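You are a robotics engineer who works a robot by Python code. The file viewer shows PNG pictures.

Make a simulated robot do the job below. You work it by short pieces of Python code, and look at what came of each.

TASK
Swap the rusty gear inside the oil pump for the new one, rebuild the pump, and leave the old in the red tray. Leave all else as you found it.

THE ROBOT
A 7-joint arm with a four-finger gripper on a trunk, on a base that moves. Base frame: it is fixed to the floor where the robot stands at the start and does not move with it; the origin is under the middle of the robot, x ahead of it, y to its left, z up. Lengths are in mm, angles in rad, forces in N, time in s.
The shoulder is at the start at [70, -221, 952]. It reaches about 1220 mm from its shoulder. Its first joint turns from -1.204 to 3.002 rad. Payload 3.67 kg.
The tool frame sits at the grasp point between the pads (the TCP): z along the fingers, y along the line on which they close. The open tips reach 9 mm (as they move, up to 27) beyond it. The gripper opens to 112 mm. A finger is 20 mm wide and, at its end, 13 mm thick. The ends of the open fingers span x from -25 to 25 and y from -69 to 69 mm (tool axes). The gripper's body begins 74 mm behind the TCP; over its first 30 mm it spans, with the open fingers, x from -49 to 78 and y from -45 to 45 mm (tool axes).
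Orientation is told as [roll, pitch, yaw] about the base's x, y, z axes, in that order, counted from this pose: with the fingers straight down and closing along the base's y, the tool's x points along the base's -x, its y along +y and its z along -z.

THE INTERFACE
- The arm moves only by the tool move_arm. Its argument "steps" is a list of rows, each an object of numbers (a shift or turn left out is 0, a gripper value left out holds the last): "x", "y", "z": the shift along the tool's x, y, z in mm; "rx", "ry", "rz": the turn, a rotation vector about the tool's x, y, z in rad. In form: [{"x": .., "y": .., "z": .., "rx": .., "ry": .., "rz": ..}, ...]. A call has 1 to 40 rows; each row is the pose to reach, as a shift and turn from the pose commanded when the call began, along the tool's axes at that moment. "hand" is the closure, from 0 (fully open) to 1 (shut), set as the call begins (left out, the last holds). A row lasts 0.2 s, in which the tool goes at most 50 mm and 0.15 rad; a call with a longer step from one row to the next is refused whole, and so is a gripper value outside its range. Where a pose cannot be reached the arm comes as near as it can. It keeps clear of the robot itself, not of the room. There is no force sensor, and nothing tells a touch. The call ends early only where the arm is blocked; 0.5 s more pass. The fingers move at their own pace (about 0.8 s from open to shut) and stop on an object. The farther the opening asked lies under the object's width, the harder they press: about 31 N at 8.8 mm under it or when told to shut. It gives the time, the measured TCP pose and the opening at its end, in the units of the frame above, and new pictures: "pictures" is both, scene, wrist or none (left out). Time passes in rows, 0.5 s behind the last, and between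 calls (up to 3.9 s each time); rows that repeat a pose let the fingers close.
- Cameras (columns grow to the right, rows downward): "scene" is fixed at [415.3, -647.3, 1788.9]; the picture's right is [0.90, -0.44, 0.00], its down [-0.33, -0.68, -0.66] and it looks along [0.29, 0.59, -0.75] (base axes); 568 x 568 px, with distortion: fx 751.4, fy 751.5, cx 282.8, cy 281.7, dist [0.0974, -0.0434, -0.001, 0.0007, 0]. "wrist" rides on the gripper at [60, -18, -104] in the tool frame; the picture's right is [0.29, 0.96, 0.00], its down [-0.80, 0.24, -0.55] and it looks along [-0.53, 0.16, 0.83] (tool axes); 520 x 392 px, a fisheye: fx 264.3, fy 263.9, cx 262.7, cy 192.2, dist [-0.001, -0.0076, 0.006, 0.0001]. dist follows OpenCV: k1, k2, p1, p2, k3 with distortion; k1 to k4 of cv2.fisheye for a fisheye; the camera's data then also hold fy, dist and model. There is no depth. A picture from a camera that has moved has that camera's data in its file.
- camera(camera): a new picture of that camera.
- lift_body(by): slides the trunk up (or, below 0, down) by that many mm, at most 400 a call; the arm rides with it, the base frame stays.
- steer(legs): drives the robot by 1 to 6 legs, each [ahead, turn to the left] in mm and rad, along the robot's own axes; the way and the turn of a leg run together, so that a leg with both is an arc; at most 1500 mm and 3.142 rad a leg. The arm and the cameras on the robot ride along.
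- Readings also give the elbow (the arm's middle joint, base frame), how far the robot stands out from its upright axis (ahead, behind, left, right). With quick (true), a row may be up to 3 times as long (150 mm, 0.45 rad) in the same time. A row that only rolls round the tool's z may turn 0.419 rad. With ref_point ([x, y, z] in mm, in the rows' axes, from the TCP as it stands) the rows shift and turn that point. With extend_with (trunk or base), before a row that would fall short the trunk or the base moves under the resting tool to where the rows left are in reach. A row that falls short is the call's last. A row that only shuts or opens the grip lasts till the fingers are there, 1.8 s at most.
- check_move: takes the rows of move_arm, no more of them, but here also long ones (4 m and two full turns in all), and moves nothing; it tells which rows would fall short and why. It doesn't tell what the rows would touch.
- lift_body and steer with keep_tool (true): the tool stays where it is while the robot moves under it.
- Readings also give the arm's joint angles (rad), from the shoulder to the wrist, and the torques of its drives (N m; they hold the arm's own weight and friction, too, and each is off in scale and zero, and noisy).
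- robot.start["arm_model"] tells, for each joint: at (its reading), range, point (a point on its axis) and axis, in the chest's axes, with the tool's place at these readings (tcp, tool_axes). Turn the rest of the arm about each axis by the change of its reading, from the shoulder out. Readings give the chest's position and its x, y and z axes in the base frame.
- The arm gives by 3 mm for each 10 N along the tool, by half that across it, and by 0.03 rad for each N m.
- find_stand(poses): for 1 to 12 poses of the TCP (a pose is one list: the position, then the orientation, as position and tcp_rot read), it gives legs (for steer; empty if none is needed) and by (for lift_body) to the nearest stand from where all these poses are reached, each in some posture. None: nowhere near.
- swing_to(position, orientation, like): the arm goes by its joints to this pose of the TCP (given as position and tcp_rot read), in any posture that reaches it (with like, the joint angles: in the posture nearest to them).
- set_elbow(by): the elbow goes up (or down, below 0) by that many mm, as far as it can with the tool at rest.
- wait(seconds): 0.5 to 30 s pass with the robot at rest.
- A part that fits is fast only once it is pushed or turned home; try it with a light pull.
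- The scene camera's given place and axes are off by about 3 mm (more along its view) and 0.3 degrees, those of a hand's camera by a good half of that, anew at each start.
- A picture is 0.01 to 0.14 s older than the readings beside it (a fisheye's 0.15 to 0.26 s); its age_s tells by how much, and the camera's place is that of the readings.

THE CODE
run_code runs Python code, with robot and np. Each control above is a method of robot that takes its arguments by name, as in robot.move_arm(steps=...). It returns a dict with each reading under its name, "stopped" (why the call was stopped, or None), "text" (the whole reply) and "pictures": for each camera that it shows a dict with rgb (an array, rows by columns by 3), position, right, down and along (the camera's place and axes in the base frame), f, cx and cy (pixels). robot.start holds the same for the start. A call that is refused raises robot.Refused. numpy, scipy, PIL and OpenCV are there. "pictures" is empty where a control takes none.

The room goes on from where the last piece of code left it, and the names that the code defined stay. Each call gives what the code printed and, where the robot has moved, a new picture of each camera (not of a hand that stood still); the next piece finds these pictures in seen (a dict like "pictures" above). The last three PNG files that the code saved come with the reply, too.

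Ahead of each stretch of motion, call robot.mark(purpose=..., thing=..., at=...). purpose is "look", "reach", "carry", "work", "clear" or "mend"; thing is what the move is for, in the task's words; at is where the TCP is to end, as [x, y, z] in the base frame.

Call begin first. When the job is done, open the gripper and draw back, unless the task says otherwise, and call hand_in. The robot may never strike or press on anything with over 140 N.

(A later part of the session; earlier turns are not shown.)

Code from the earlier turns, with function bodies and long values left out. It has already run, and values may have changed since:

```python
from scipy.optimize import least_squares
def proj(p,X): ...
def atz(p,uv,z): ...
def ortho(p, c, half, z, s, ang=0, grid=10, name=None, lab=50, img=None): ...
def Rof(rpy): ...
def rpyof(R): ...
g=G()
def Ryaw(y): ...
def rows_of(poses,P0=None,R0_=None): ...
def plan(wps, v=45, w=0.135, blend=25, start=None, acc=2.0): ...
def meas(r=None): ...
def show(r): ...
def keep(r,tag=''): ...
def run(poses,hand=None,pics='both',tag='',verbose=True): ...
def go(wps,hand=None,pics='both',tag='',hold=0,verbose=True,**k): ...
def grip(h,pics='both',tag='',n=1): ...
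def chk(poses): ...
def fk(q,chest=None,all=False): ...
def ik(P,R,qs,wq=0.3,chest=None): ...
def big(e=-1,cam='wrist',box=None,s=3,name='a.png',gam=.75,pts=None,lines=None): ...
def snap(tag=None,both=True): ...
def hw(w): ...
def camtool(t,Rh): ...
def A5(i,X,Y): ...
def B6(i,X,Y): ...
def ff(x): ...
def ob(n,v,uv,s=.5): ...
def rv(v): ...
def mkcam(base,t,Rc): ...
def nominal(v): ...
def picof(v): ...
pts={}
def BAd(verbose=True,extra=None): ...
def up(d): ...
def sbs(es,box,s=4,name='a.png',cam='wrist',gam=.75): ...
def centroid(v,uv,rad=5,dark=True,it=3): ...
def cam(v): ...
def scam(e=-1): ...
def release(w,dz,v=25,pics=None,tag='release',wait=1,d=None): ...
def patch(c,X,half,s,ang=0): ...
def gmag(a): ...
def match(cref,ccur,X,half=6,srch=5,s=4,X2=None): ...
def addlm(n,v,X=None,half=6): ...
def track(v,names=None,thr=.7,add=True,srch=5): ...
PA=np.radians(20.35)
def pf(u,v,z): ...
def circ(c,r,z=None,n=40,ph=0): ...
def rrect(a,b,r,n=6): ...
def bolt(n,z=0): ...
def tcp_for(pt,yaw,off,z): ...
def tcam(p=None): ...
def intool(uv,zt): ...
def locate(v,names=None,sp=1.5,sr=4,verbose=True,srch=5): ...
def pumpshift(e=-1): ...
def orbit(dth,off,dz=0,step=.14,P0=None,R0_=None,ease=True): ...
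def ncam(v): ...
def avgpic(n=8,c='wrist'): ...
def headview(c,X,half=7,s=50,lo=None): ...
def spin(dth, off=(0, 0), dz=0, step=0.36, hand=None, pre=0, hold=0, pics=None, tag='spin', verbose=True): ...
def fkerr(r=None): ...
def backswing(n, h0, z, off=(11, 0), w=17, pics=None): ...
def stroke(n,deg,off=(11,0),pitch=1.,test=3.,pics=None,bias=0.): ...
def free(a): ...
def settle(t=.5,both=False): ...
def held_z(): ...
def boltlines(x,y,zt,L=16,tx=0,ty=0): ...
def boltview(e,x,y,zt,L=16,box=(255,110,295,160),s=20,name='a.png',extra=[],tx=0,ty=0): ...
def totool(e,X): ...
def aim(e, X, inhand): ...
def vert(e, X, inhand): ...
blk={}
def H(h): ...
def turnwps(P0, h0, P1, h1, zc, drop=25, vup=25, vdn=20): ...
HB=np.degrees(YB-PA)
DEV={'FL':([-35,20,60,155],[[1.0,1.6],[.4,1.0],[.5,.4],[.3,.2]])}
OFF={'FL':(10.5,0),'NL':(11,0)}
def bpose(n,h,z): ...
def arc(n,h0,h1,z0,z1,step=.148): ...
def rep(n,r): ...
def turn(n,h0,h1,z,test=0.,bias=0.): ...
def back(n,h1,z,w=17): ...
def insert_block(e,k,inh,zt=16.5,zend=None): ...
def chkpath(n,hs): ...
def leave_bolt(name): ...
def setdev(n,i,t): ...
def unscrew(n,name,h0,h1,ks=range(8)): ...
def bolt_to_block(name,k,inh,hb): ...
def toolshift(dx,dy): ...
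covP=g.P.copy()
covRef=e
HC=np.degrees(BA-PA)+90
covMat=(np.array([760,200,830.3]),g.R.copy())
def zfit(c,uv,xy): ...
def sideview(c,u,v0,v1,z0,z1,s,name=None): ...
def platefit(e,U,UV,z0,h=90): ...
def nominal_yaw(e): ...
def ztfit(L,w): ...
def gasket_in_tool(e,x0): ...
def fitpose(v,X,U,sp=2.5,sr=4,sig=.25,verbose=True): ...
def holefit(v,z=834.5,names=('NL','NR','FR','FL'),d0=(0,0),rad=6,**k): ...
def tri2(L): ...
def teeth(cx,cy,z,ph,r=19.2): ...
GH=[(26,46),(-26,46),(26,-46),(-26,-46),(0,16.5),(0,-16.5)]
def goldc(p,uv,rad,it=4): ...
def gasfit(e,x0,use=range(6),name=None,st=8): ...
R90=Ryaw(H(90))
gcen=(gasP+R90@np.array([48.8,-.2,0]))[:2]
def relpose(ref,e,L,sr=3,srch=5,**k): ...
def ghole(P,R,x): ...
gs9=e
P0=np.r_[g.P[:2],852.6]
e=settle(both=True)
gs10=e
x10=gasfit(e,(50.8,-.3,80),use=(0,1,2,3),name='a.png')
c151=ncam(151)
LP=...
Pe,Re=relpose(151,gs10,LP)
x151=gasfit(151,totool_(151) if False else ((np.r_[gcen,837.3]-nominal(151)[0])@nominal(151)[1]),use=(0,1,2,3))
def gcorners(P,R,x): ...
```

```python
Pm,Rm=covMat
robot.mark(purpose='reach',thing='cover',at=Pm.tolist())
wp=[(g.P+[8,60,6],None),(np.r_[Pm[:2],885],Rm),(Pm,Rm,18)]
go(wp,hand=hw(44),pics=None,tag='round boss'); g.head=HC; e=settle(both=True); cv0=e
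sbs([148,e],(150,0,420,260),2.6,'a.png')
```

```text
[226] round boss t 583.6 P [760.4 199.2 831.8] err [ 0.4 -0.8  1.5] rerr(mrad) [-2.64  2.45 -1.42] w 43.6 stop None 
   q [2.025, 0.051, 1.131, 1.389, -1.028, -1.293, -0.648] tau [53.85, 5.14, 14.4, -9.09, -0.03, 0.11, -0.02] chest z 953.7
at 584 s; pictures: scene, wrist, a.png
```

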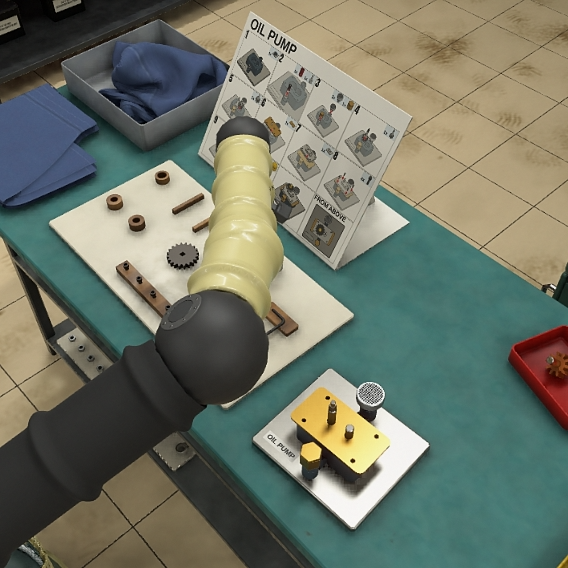

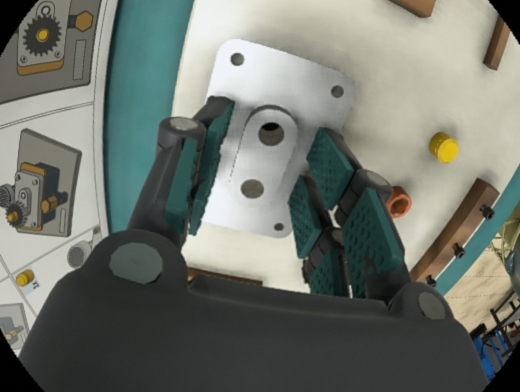

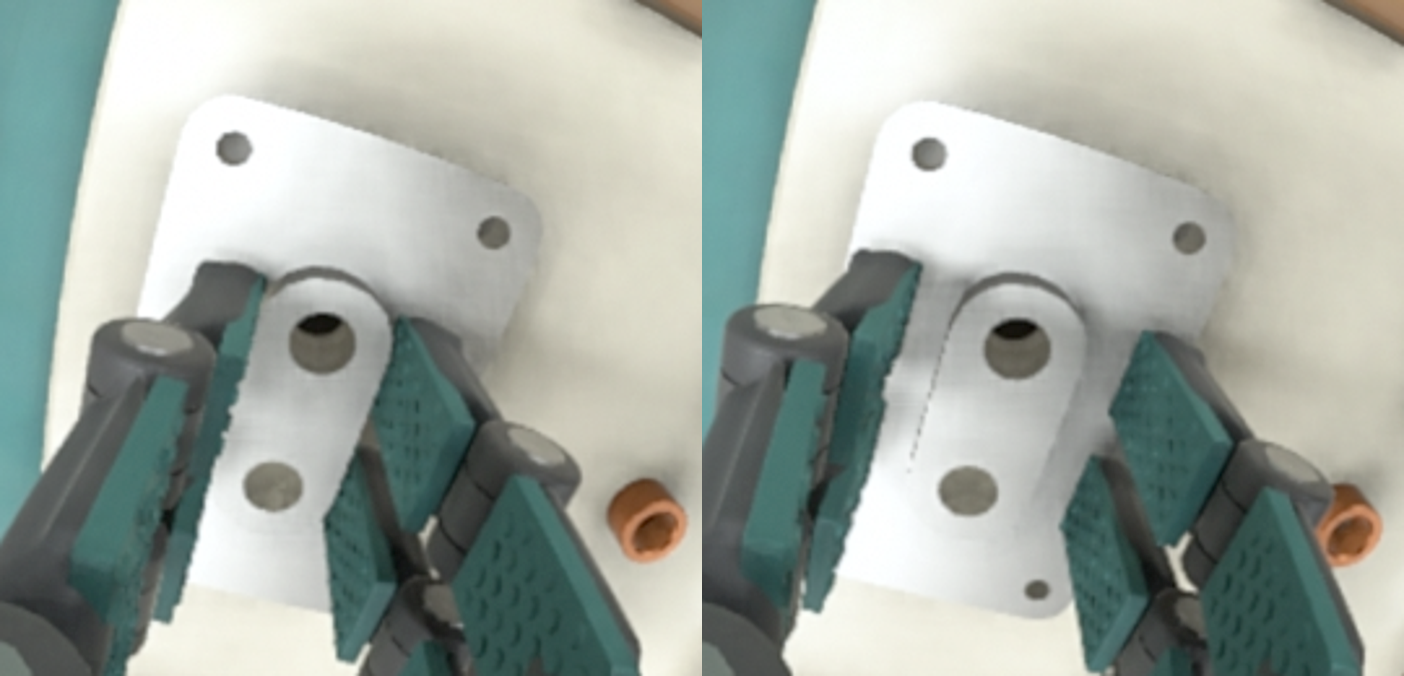

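```python
CH=[(26,-46,0),(-26,-46,0),(0,-16.5,-9.2),(0,16.5,-9.2)]; CR=[3.3,3.3,6.2,6.2]
def covmod(x,V): V=np.array(V,float); return x[:3]+np.c_[-V[:,1],-V[:,0],V[:,2]]@rv(x[3:6]).T
def covfit(e,x0,use=range(4),name=None,st=6):
    c=tcam(picof(e)); x=np.array(list(x0)+[0]*(6-len(x0)),float)
    for it in range(2):
        U=[];V=[]
        for k in use:
            X=covmod(x,[CH[k]])[0]; u=proj(c,X); r=CR[k]*264/np.linalg.norm(X-c['position'])*1.05
            U.append(goldc(c,u,r+(3.5 if it==0 else 2))); V.append(CH[k])
        U=np.array(U)
        s=least_squares(lambda x:np.r_[((proj(c,covmod(x,V))-U)/.25).ravel(),x[3:5]/st,x[5]/100],x,loss='soft_l1'); x=s.x
    print(e,'cover in tool',x.round(2),'res',(s.fun[:-3]*.25).round(1))
    if name: big(c,None,(190,30,380,250),4.5,name,lines=[covmod(x,circ(CH[k],CR[k])) for k in range(4)])
    return x
xc148=covfit(148,(1,0,26.5)); xc146=covfit(146,xc148,name='b.png'); xc0=covfit(cv0,(-.3,-.6,27),name='a.png')
```

```text
148 cover in tool [ 0.17 -0.15 25.89  0.63 -4.54  0.81] res [-0.2 -0.   0.1  0.1  0.   0.   0.1 -0.2]
146 cover in tool [-0.06 -0.12 26.25 -1.15  0.72 -0.2 ] res [-0.3 -0.  -0.   0.3  0.8 -0.2 -0.   0. ]
227 cover in tool [-1.25 -1.18 25.74  0.96 -4.64  3.04] res [-0.1 -0.1  0.1  0.2 -0.1  0.1  0.2 -0.1]
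at 584 s; pictures: b.png, a.png
```

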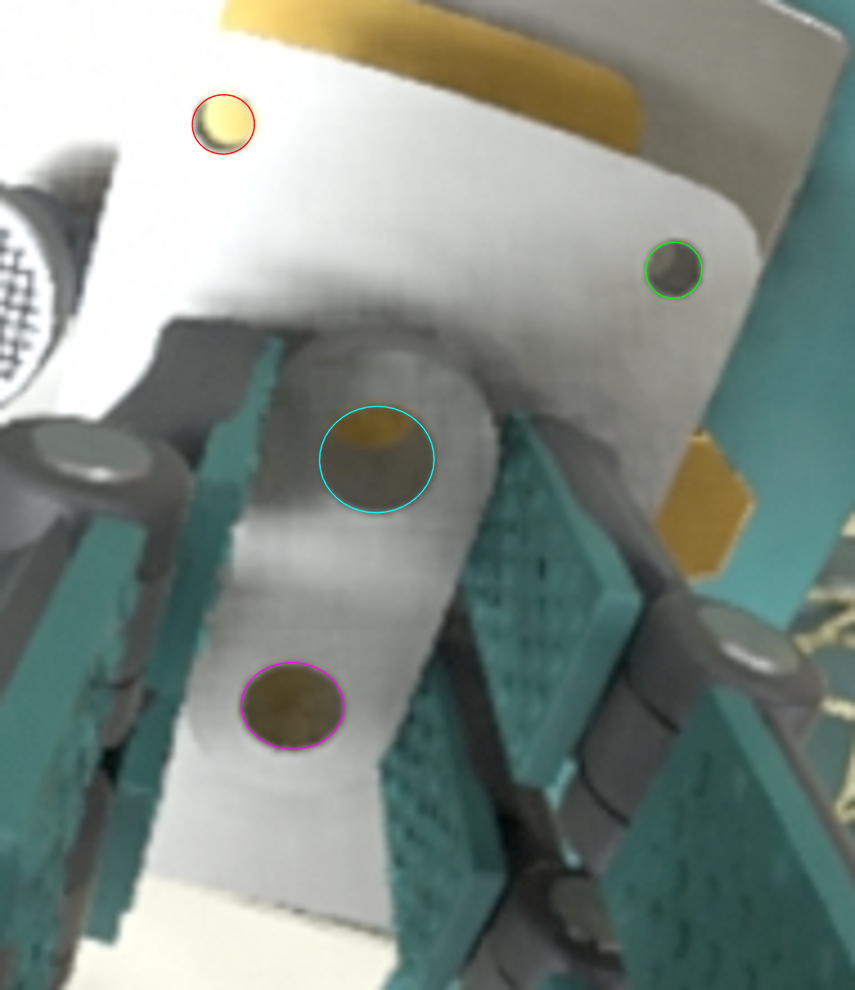

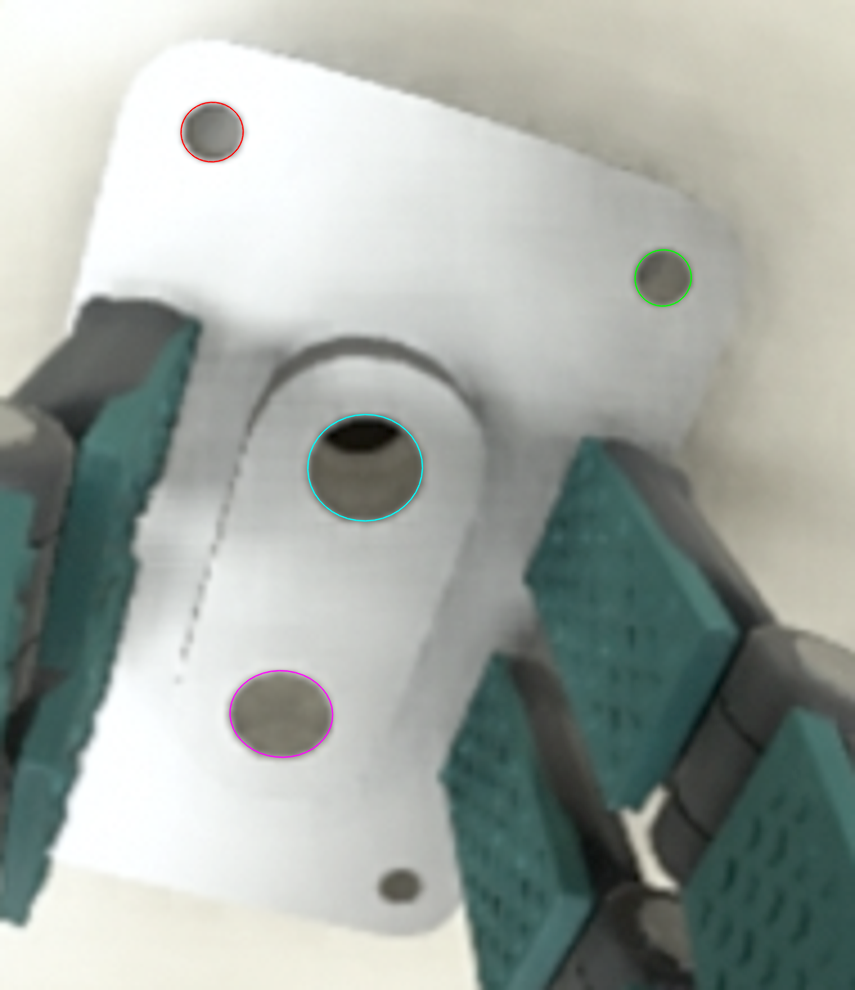

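```python
Pn=g.P+g.R@np.array([-1.0,-.8,.3]); run([(Pn,g.R)]*3,1,None,'grip cover')
robot.mark(purpose='carry',thing='cover',at=covP.tolist())
go([(g.P+[0,0,25],None,12)],pics=None,tag='cover up',acc=1.5); e=settle(); cv1=e
xc1=covfit(e,(0,-.15,26),name='a.png')
```

```text
[228] grip cover t 584.9 P [761.  200.6 829.9] err [ 0.46 -0.56 -0.1 ] rerr(mrad) [-2.64  2.45 -3.42] w 26.1 stop None 
   q [2.018, 0.051, 1.141, 1.388, -1.037, -1.3, -0.642] tau [54.29, 4.76, 14.35, -10.28, -0.05, -0.12, 0.15] chest z 953.2
[229] cover up t 586.1 P [762.3 201.  856.7] err [ 1.76 -0.16  1.7 ] rerr(mrad) [-2.64  2.45 -3.42] w 26.1 stop None 
   q [2.046, 0.051, 1.15, 1.374, -1.011, -1.326, -0.658] tau [55.86, 6.5, 15.95, -11.47, 0.17, -0.08, 0.04] chest z 953.3
230 cover in tool [-0.98 -0.1  25.78  2.59 -6.28  0.9 ] res [-0.1  0.   0.2  0.1 -0.1  0.   0.1 -0.2]
at 587 s; pictures: scene, wrist, a.png
```

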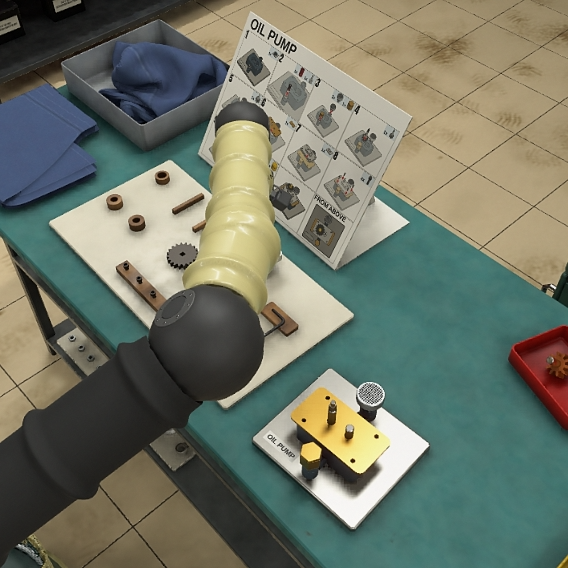

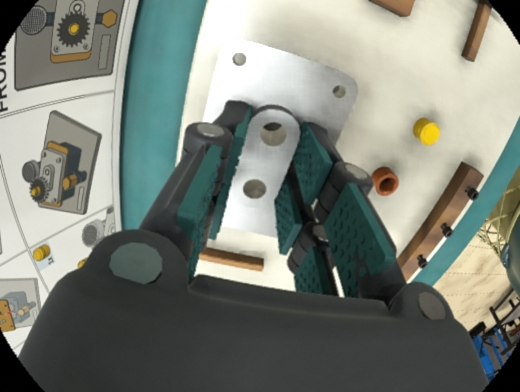

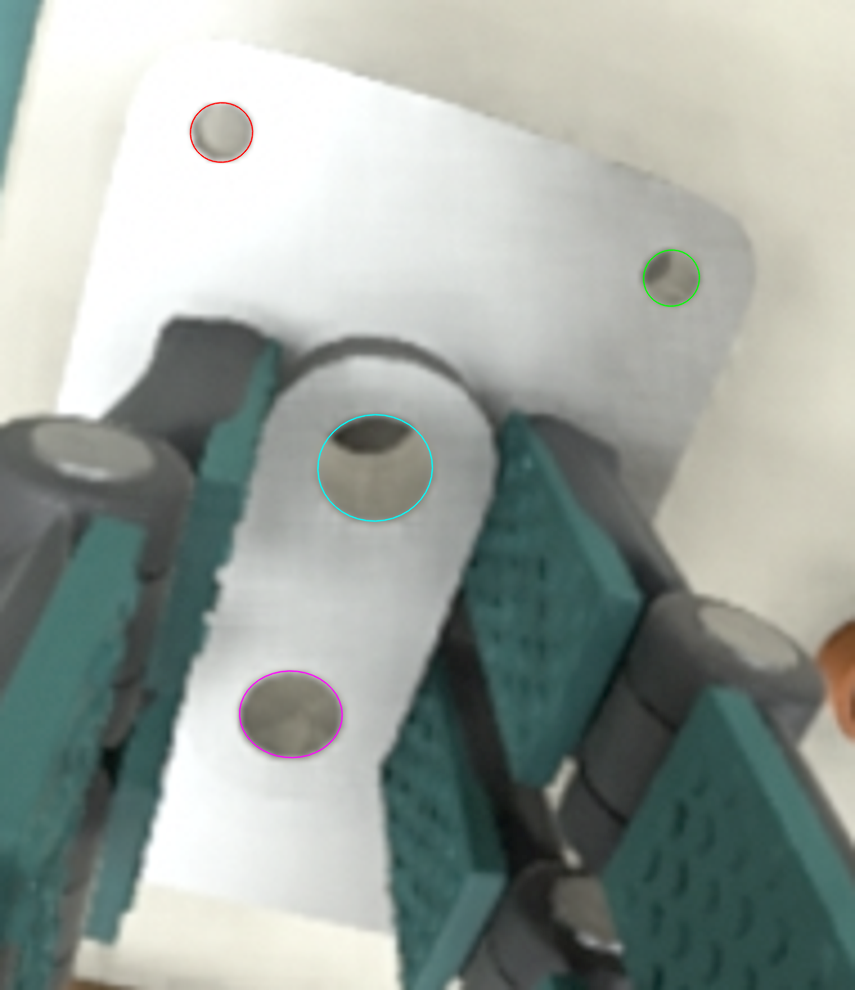

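```python
Pc=covP+R90@np.array([1.15,0,0])+[0,0,60]
wp=[(g.P+[-6,-70,70],None,35),(np.r_[Pc[:2]+[4,70],950],R90,42),(np.r_[Pc[:2],949],R90,35),(Pc,R90,12)]
go(wp,pics=None,tag='cover over',acc=2.5); g.head=90; e=settle(both=True); cv2_=e
sbs([146,e],(100,0,470,260),1.9,'a.png')
```

```text
[231] cover over t 589.9 P [ 726.3 -195.2  935.4] err [ 1.23 -1.44 -1.1 ] rerr(mrad) [-1.28  0.59 -1.97] w 26.1 stop None 
   q [2.229, 0.74, 1.087, 1.778, -1.112, -1.475, -1.026] tau [46.32, -11.81, 18.23, -9.02, 0.26, 0.25, -0.02] chest z 953.3
at 590 s; pictures: scene, wrist, a.png
```

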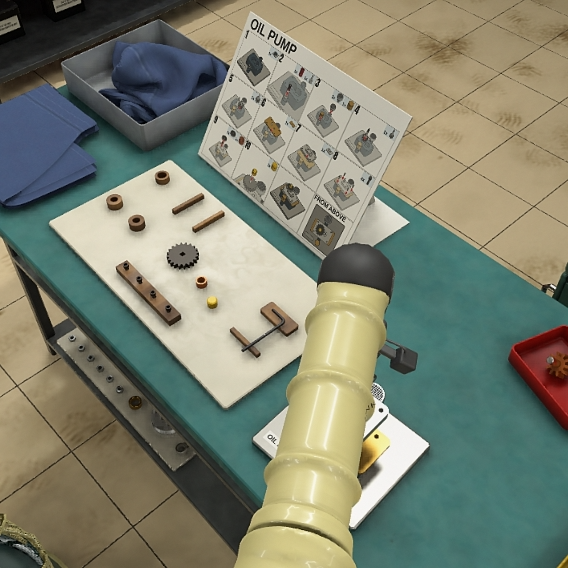

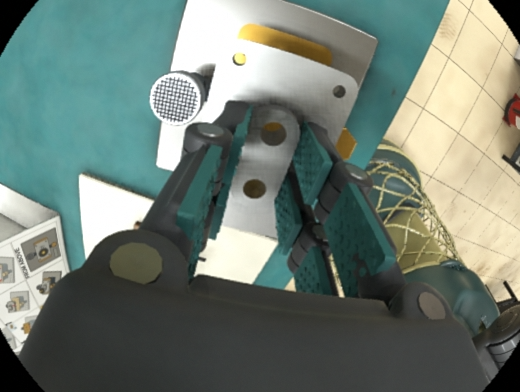

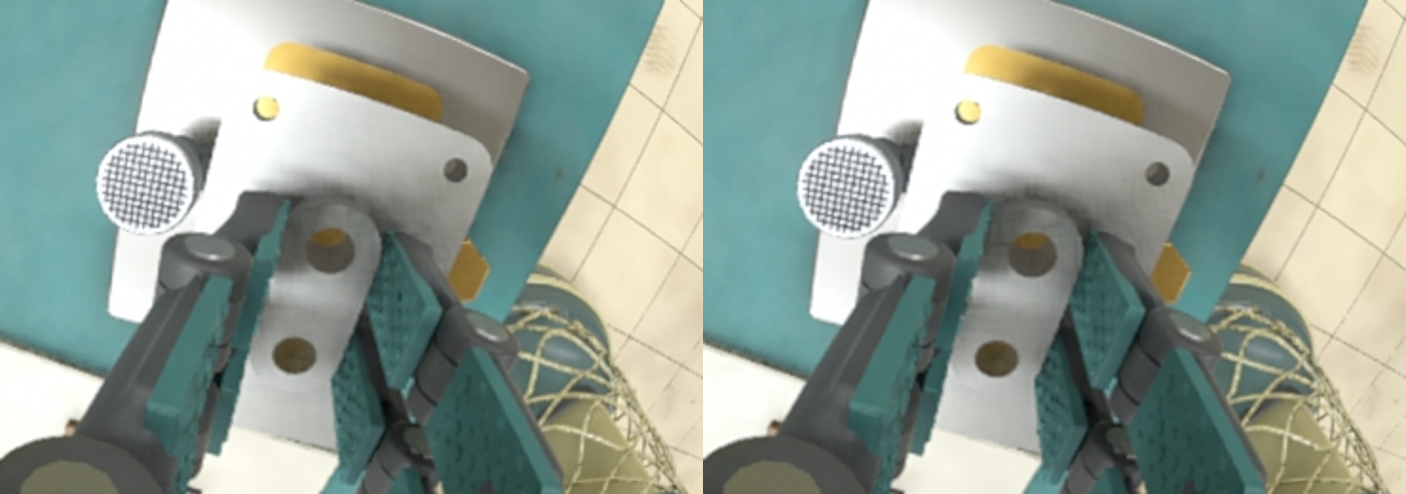

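```python
def relX(ref,e,L,**k):
    cr=ncam(ref); return relpose(ref,e,[(proj(cr,x),x[2],h) for x,h in L],**k)
c=ncam(146)
LC=[(atz(c,(377,39),794),12),(atz(c,(178,96),851),26),(atz(c,(158,164),794),10),(atz(c,(80,174),792),14),(atz(c,(243,26),837.3),6),(atz(c,(328,50),837.3),6)]
def cholez(P,R,x): return P+covmod(np.r_[x[:3],0,0,x[5]],[(0,16.5,12),(0,-16.5,12)])@R.T
xcn=xc1.copy(); xcn[:2]=[-1.0,-.12]; xcr=xc148.copy()
for ref in (146,144):
    Pe,Re=relX(ref,cv2_,LC); Pr,Rr=nominal(ref); print(ref,cholez(Pe,Re,xcn)-cholez(Pr,g.dR@Rr,xcr))
```

```text
[ 681.5 -312.7  794. ] [-0.    0.04] 0.96
[ 787.5 -171.4  851. ] [-0.84  0.23] 0.853
[777.2 -71.6 794. ] [-0.47  0.17] 0.961
[865.2   8.3 792. ] [-0.26  0.13] 0.972
[ 778.8 -240.2  837.3] [-0.85  0.14] 0.989
[ 718.5 -265.2  837.3] [-0.27 -0.02] 0.925
fit 232 d [-0.46 -0.44 -0.65  1.25 -1.05 -0.04] res px [-0.03 -0.06  0.01  0.05  0.02  0.04 -0.05 -0.01  0.14 -0.11 -0.11  0.07]
146 [[-0.45 -0.38 -0.53]
 [-0.45 -0.38 -0.56]]
[ 681.5 -312.7  794. ] [-0.51 -0.17] 0.944
[ 787.5 -171.4  851. ] [-0.05 -0.28] 0.608
[777.2 -71.6 794. ] [-0.07 -0.25] 0.949
[865.2   8.3 792. ] [-0.15 -0.05] 0.95
[ 778.8 -240.2  837.3] [-0.25  0.14] 0.966
[ 718.5 -265.2  837.3] [-0.82  0.25] 0.861
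fit 232 d [-0.06 -0.27  0.58 -0.02  1.28  0.09] res px [-0.09  0.16 -0.07  0.09  0.12 -0.07 -0.12  0.02  0.24 -0.2 ]
144 [[-0.15 -0.26 55.7 ]
 [-0.14 -0.26 55.68]]
at 590 s; pictures: none, as the robot has not moved
```

```python
def zerr(r): return float(np.array(r['position'])[2]-g.P[2])
robot.mark(purpose='work',thing='cover',at=covP.tolist())
xy=g.P[:2]+[.2,.3]
for z,v in ((906,5),(893,4)):
    r=go([(np.r_[xy,z],None,v)],pics=None,tag='cover to %d'%z,acc=1.2)
    if zerr(r)>2.5: break
e=settle(); cv3=e
Pe,Re=relX(144,e,LC); Pr,Rr=nominal(144); print(cholez(Pe,Re,xcn)-cholez(Pr,g.dR@Rr,xcr))
xc3=covfit(e,xc1,use=(0,1),name='a.png')
```

```text
[233] cover to 906 t 592.2 P [ 725.6 -194.9  908.3] err [ 0.33 -1.44  2.3 ] rerr(mrad) [-1.88 -0.69 -1.97] w 26.1 stop None 
   q [2.211, 0.742, 1.063, 1.801, -1.134, -1.433, -1.016] tau [42.13, -12.52, 16.91, -5.94, 0.63, 0.35, 0.07] chest z 953.4
[234] cover to 893 t 593.5 P [ 725.8 -194.3  893.8] err [ 0.53 -0.84  0.8 ] rerr(mrad) [-1.98  2.47 -1.97] w 26.1 stop None 
   q [2.19, 0.747, 1.066, 1.81, -1.152, -1.422, -1.007] tau [47.81, -11.83, 18.65, -8.08, 0.25, 0.1, 0.01] chest z 952.3
[ 681.5 -312.7  794. ] [-1.91 -1.  ] 0.971
[ 787.5 -171.4  851. ] [ 0.06 -1.58] 0.71
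[777.2 -71.6 794. ] [ 0.23 -1.59] 0.961
[865.2   8.3 792. ] [ 0.55 -1.36] 0.973
[ 778.8 -240.2  837.3] [-0.73 -0.43] 0.985
[ 718.5 -265.2  837.3] [-2.12 -1.26] 0.939
fit 235 d [-0.76  0.03  2.34 -0.06  0.19 -0.59] res px [-0.05  0.05 -0.01 -0.03  0.04  0.03 -0.06 -0.1   0.07  0.06]
[[-0.59  0.34 13.95]
 [-0.61  0.33 13.94]]
235 cover in tool [-0.92 -0.1  26.47 -0.   -0.    1.89] res [-0.  0.  0. -0.]
at 594 s; pictures: scene, wrist, a.png
```

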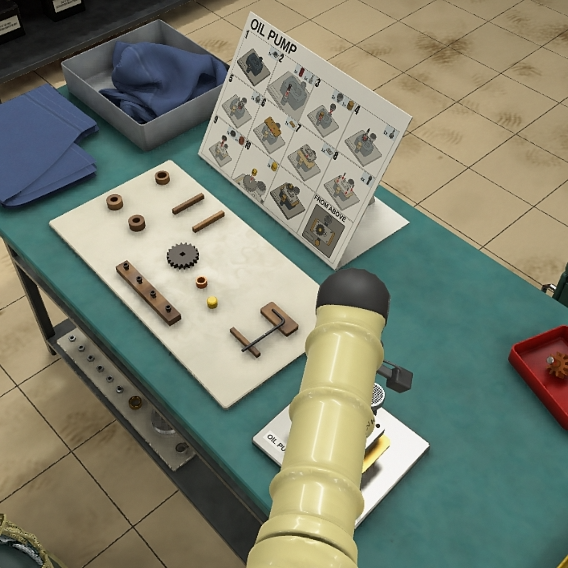

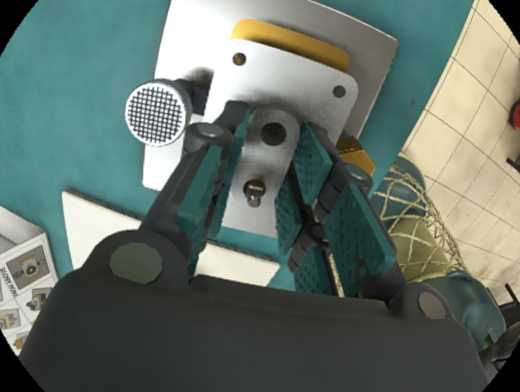

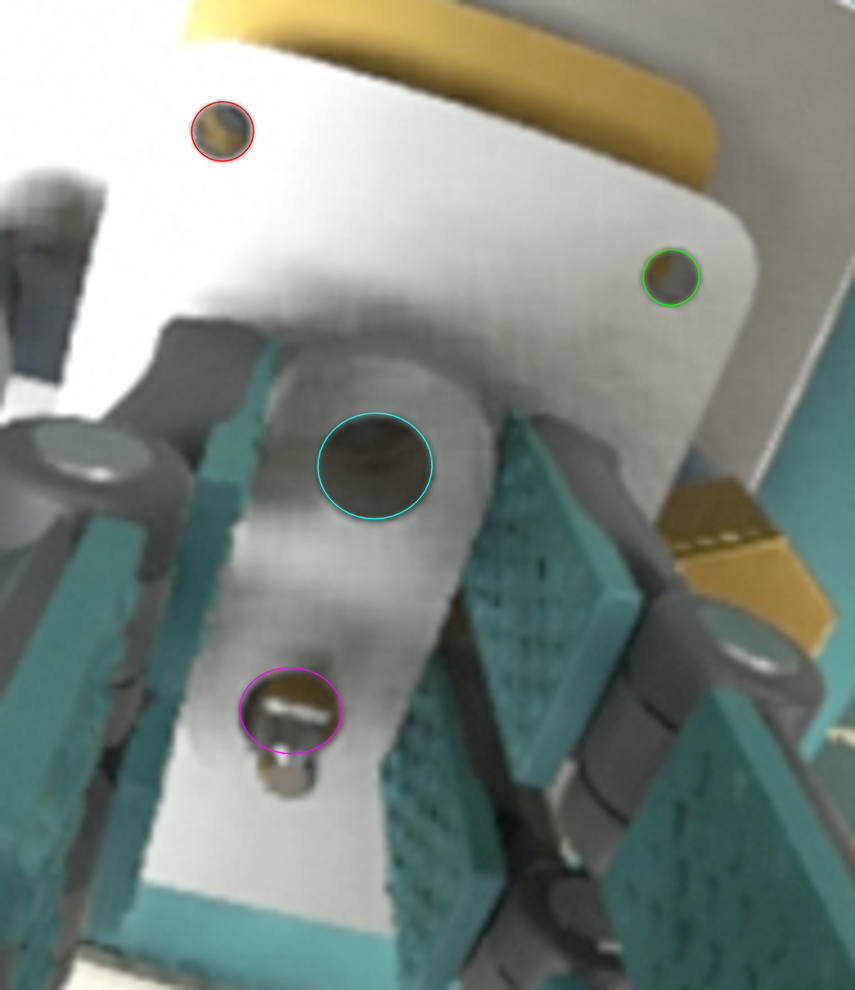

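```python
xy=g.P[:2]+[.3,-.15]
r=go([(np.r_[xy,873],None,4)],pics=None,tag='cover home',acc=1.5); e=settle(); cv4=e
Pe,Re=relX(141,e,LC); Pr,Rr=nominal(141); xc141=covfit(141,xc148,use=(0,1)); xc4=covfit(e,xc1,use=(0,1))
print((Pe+covmod(xc4,CH[:2])@Re.T)-(Pr+covmod(xc141,CH[:2])@(g.dR@Rr).T))
sbs([141,e],(150,0,420,260),2.6,'a.png')
```

```text
[236] cover home t 595.6 P [ 726.1 -193.1  875.9] err [0.53 0.51 2.9 ] rerr(mrad) [-1.28  0.59 -1.97] w 26.1 stop None 
   q [2.176, 0.747, 1.049, 1.819, -1.168, -1.396, -1.002] tau [42.69, -13.34, 15.42, -6.98, 0.3, 0.08, 0.14] chest z 952.5
[ 681.5 -312.7  794. ] [-2.23 -1.85] 0.98
[ 787.5 -171.4  851. ] [ 1.6  -3.07] 0.692
[777.2 -71.6 794. ] None 0
[865.2   8.3 792. ] None 0
[ 778.8 -240.2  837.3] [ 0.27 -1.27] 0.97
[ 718.5 -265.2  837.3] [-1.82 -2.21] 0.959
fit 237 d [-0.5   0.73  3.03 -0.43  1.55 -1.64] res px [ 0.09  0.11 -0.   -0.01 -0.06 -0.06]
141 cover in tool [ 0.48 -0.05 26.9  -0.   -0.    1.16] res [-0.  0.  0. -0.]
237 cover in tool [-0.89 -0.06 26.19 -0.    0.    0.1 ] res [-0.  0.  0. -0.]
[[-0.13  1.05  0.19]
 [-0.14  1.08  0.27]]
at 596 s; pictures: scene, wrist, a.png
```

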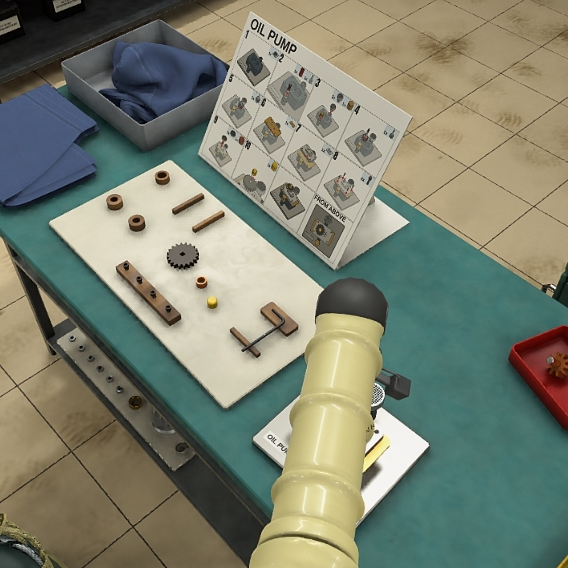

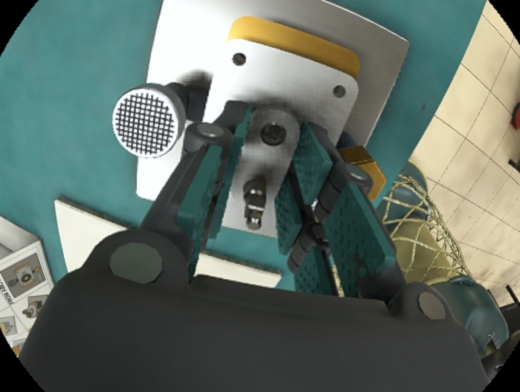

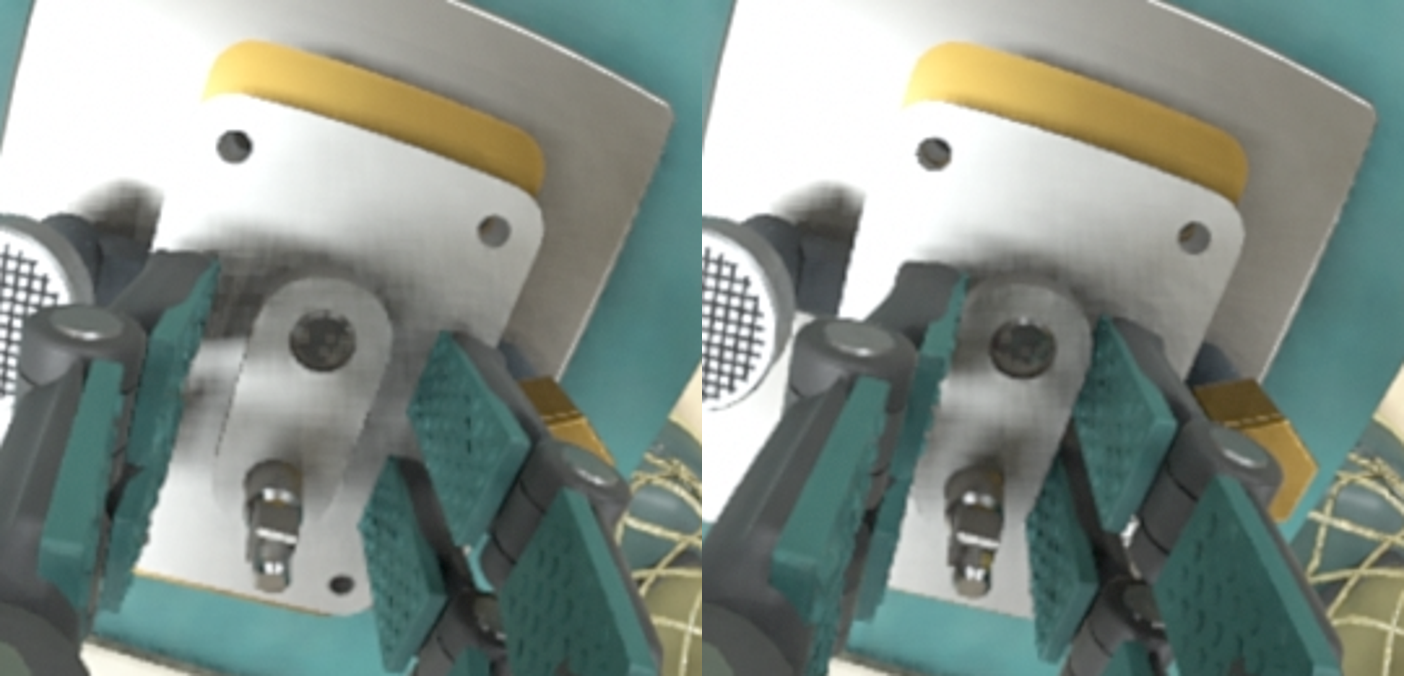

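```python
from scipy.ndimage import map_coordinates
def edge_along(c,p0,d,half,fn,step=.1):
    t=np.arange(-half,half,step); X=np.array(p0)+t[:,None]*np.array(d); uv=proj(c,X); im=fn(c['rgb'].astype(float))
    a=map_coordinates(im,[uv[:,1],uv[:,0]],order=1); lo,hi=a[:8].mean(),a[-8:].mean(); return t[0]+np.clip((a-hi)/(lo-hi),0,1).sum()*step
gold=lambda im:(im[...,0]-im[...,2])/(im[...,0]+im[...,2])
def covcheck(e,x):
    c=tcam(picof(e)); zg=x[2]+12.8
    ge=[66+edge_along(c,(66,y,zg),(1,0,0),3.5,gold) for y in (-22,-11,0,11,22)]
    ce=[56+edge_along(c,(56,y,x[2]),(1,0,0),3.5,gold) for y in (-22,-11,0,11,22)]
    sd=[36+edge_along(c,(58,36,zg),(0,1,0),3,gold)]
    print(e,'gasket end',np.round(ge,2),'cover end',np.round(ce,2),'diff',np.round(np.array(ge)-ce,2),'side',np.round(sd,2))
covcheck(141,xc141); covcheck(cv4,xc4)
for i in (139,):
    pass
big(cv4,'wrist',(215,5,375,115),6.5,'a.png');
```

```text
code147:5: RuntimeWarning: invalid value encountered in divide
  gold=lambda im:(im[...,0]-im[...,2])/(im[...,0]+im[...,2])
141 gasket end [68.24 68.27 68.27 68.25 68.2 ] cover end [56.9  56.92 57.01 56.94 56.95] diff [11.34 11.35 11.26 11.32 11.25] side [36.27]
237 gasket end [68.03 68.18 68.12 67.97 68.04] cover end [55.54 55.62 55.62 55.69 55.65] diff [12.49 12.56 12.5  12.28 12.39] side [36.5]
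at 596 s; pictures: a.png
```

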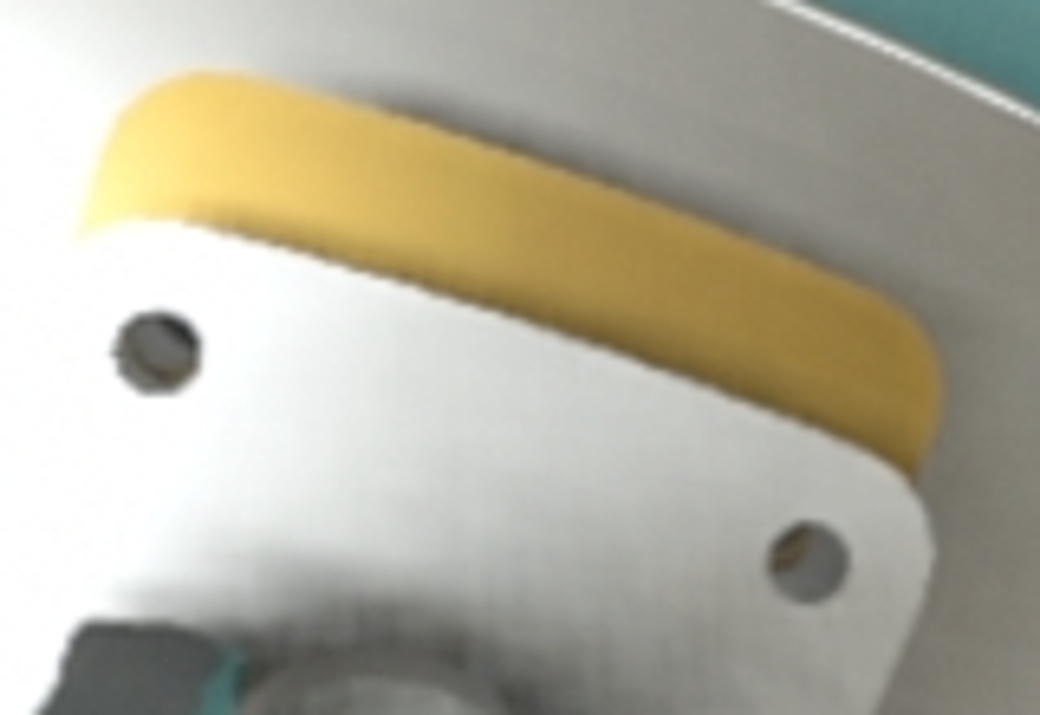

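```python
Pn=g.P+g.R@np.array([1.1,0,0]); 
run([(np.r_[g.P[:2],876.0],g.R),(np.r_[Pn[:2],876.0],g.R),(np.r_[Pn[:2],875.0],g.R)],None,None,'cover slid'); e=settle(); cv5=e
xc5=covfit(e,xc1,use=(0,1)); covcheck(e,xc5); big(e,'wrist',(215,5,375,115),6.5,'a.png');
```

```text
[238] cover slid t 596.8 P [ 726.8 -195.6  876.7] err [ 0.84 -0.95  1.7 ] rerr(mrad) [-2.22  0.24 -1.97] w 26.1 stop None 
   q [2.178, 0.747, 1.047, 1.819, -1.168, -1.396, -1.005] tau [42.9, -11.03, 16.55, -6.79, 0.52, 0.16, 0.06] chest z 952.3
239 cover in tool [-0.9  -0.02 26.32  0.   -0.   -0.5 ] res [ 0. -0. -0.  0.]
239 gasket end [66.43 66.82 66.76 66.57 66.48] cover end [55.54 55.63 55.62 55.69 55.66] diff [10.88 11.19 11.14 10.88 10.82] side [36.37]
at 597 s; pictures: scene, wrist, a.png
```

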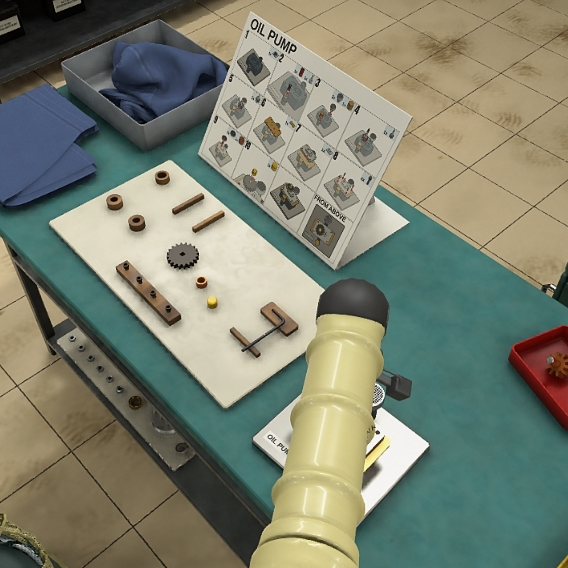

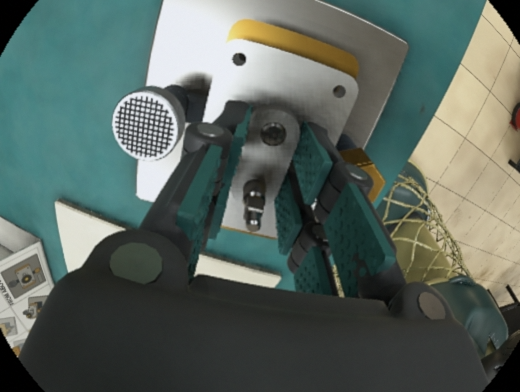

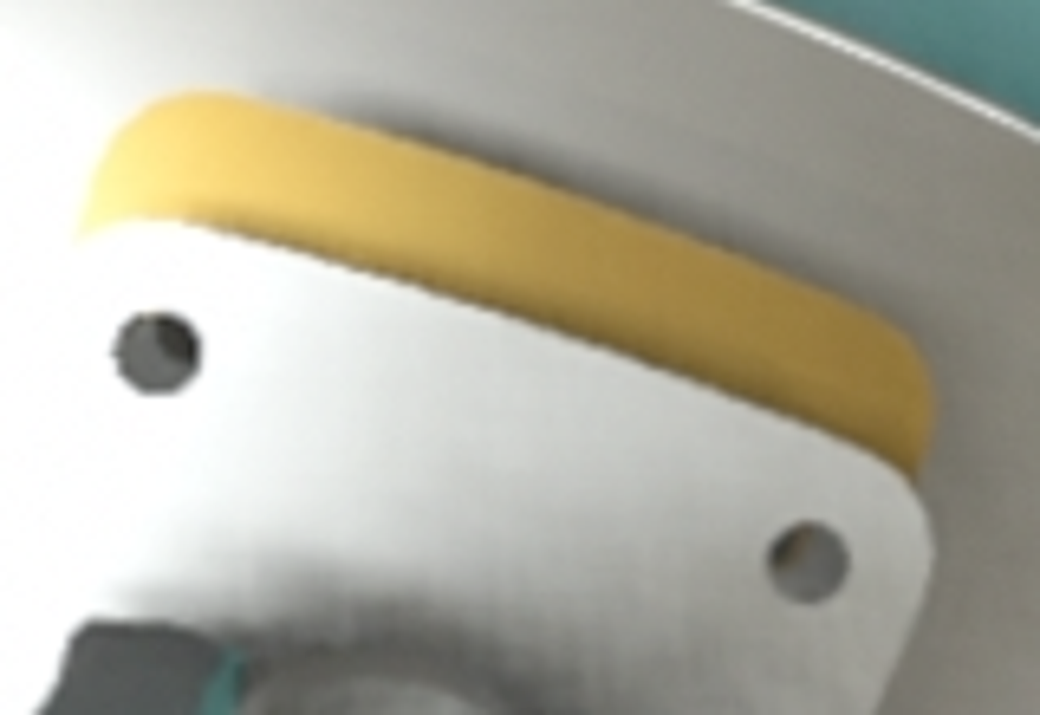

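```python
Pe,Re=relX(141,cv5,LC,srch=8); Pr,Rr=nominal(141)
dd=(Pe+covmod(xc5,CH[:2])@Re.T)-(Pr+covmod(xc141,CH[:2])@(g.dR@Rr).T); print(dd)
if np.abs(dd[:,:2]).max()<.6:
    robot.mark(purpose='clear',thing='cover',at=[float(g.P[0]),float(g.P[1]),925.])
    P0=np.r_[g.P[:2],876.5]
    run([(P0,g.R)]*2+plan([(np.r_[g.P[:2],925],None,22)],start=(P0,g.R),acc=1.5),hw(42),None,'cover left'); e=settle(both=True); cv6=e
    big(e,'wrist',(150,0,420,260),4,'a.png')
print({k:(np.round(v[0],1),np.round(np.degrees(rpyof(v[1])[2]-PA),1)) for k,v in blk.items()}, HB, OFF, DEV)
print([(i,g.log[i]['tag']) for i in range(20,138)])
```

```text
[ 681.5 -312.7  794. ] [-1.06 -0.9 ] 0.973
[ 787.5 -171.4  851. ] [ 0.02 -0.78] 0.743
[777.2 -71.6 794. ] [-4.79 -3.31] 0.433
[865.2   8.3 792. ] [ 0.6  -0.63] 0.955
[ 778.8 -240.2  837.3] [-0.13 -0.8 ] 0.972
[ 718.5 -265.2  837.3] [-1.1  -1.07] 0.951
fit 239 d [-0.36  0.31  1.32 -0.59 -0.23 -1.37] res px [ 0.01 -0.   -0.07 -0.07 -0.02  0.16  0.06 -0.1 ]
[[ 0.43 -0.36  0.42]
 [ 0.43 -0.38  0.42]]
[240] cover left t 598.9 P [ 725.  -194.8  926.9] err [-0.96 -0.15  1.9 ] rerr(mrad) [ 0.35 -0.94 -4.97] w 42.0 stop None 
   q [2.231, 0.74, 1.072, 1.787, -1.115, -1.459, -1.025] tau [44.23, -13.55, 16.13, -8.35, 0.19, -0.04, 0.19] chest z 951.2
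{1: (array([574.3, 141. , 833. ]), np.float64(-186.8)), 2: (array([563.3, 181.9, 836. ]), np.float64(-186.8)), 3: (array([573.4, 227.7, 836. ]), np.float64(-6.8)), 4: (array([562.5, 267.3, 836.3]), np.float64(-186.8))} 173.15 {'FL': (10.5, 0), 'NL': (11, 0), 'NR': (-10.5, 0), 'FR': (10.5, 0)} {'FL': ([-35, 20, 60, 155], [[1.0, 1.6], [0.4, 1.0], [0.5, 0.4], [0.3, 0.2]]), 'NR': ([-35, 20, 60, 155], [[np.float64(0.38907882354726553), np.float64(0.8286699114089515)], [0.4, 1.0], [0.5, 0.4], [0.3, 0.2]]), 'FR': ([-135, 55], [[np.float64(0.31825276957283677), np.float64(2.7124795014723873)], [0.5, 0.5]])}
[(20, 'spacer left'), (21, 'over NL'), (22, 'at NL'), (23, 'at NL2'), (24, 'NL gripped'), (25, 'pull NL'), (26, 'turn NL'), (27, 'turn NL2'), (28, 'pull NL'), (29, 'relax'), (30, 'open NL'), (31, 'back NL'), (32, 'regrip'), (33, 'stroke NL'), (34, 'back NL'), (35, 'stroke NL'), (36, 'back NL'), (37, 'stroke NL'), (38, 'back NL'), (39, 'stroke NL'), (40, 'back NL'), (41, 'stroke NL'), (42, 'back NL'), (43, 'stroke NL'), (44, 'settle'), (45, 'pull NL'), (46, 'back NL'), (47, 'stroke NL'), (48, 'back NL'), (49, 'stroke NL'), (50, 'bolt over hole1'), (51, 'settle'), (52, 'bolt into hole1'), (53, 'settle'), (54, 'bolt into hole1'), (55, 'settle'), (56, 'bolt1 home'), (57, 'bolt1 left'), (58, 'over FL'), (59, 'settle'), (60, 'at FL'), (61, 'turn FL'), (62, 'back FL'), (63, 'turn FL'), (64, 'back FL'), (65, 'turn FL'), (66, 'back FL'), (67, 'turn FL'), (68, 'back FL'), (69, 'turn FL'), (70, 'back FL'), (71, 'turn FL'), (72, 'back FL'), (73, 'turn FL'), (74, 'back FL'), (75, 'turn FL'), (76, 'settle'), (77, 'over hole2'), (78, 'settle'), (79, ''), (80, 'settle'), (81, ''), (82, 'settle'), (83, 'bolt2 home'), (84, 'settle'), (85, 'left'), (86, 'over FR'), (87, 'over FR'), (88, 'settle'),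 (89, 'at FR'), (90, 'turn FR'), (91, 'back FR'), (92, 'turn FR'), (93, 'back FR'), (94, 'turn FR'), (95, 'back FR'), (96, 'turn FR'), (97, 'back FR'), (98, 'turn FR'), (99, 'back FR'), (100, 'turn FR'), (101, 'back FR'), (102, 'turn FR'), (103, 'back FR'), (104, 'turn FR'), (105, 'settle'), (106, 'over hole3'), (107, 'settle'), (108, 'bolt3 in'), (109, 'settle'), (110, 'bolt3 home'), (111, 'left'), (112, 'over NR'), (113, 'settle'), (114, 'at NR'), (115, 'turn NR'), (116, 'back NR'), (117, 'turn NR'), (118, 'back NR'), (119, 'turn NR'), (120, 'back NR'), (121, 'turn NR'), (122, 'back NR'), (123, 'turn NR'), (124, 'back NR'), (125, 'turn NR'), (126, 'back NR'), (127, 'turn NR'), (128, 'back NR'), (129, 'settle'), (130, 'turn NR'), (131, 'settle'), (132, 'over hole4'), (133, 'settle'), (134, 'bolt4 in'), (135, 'settle'), (136, 'bolt4 home'), (137, 'left')]
at 599 s; pictures: scene, wrist, a.png
```

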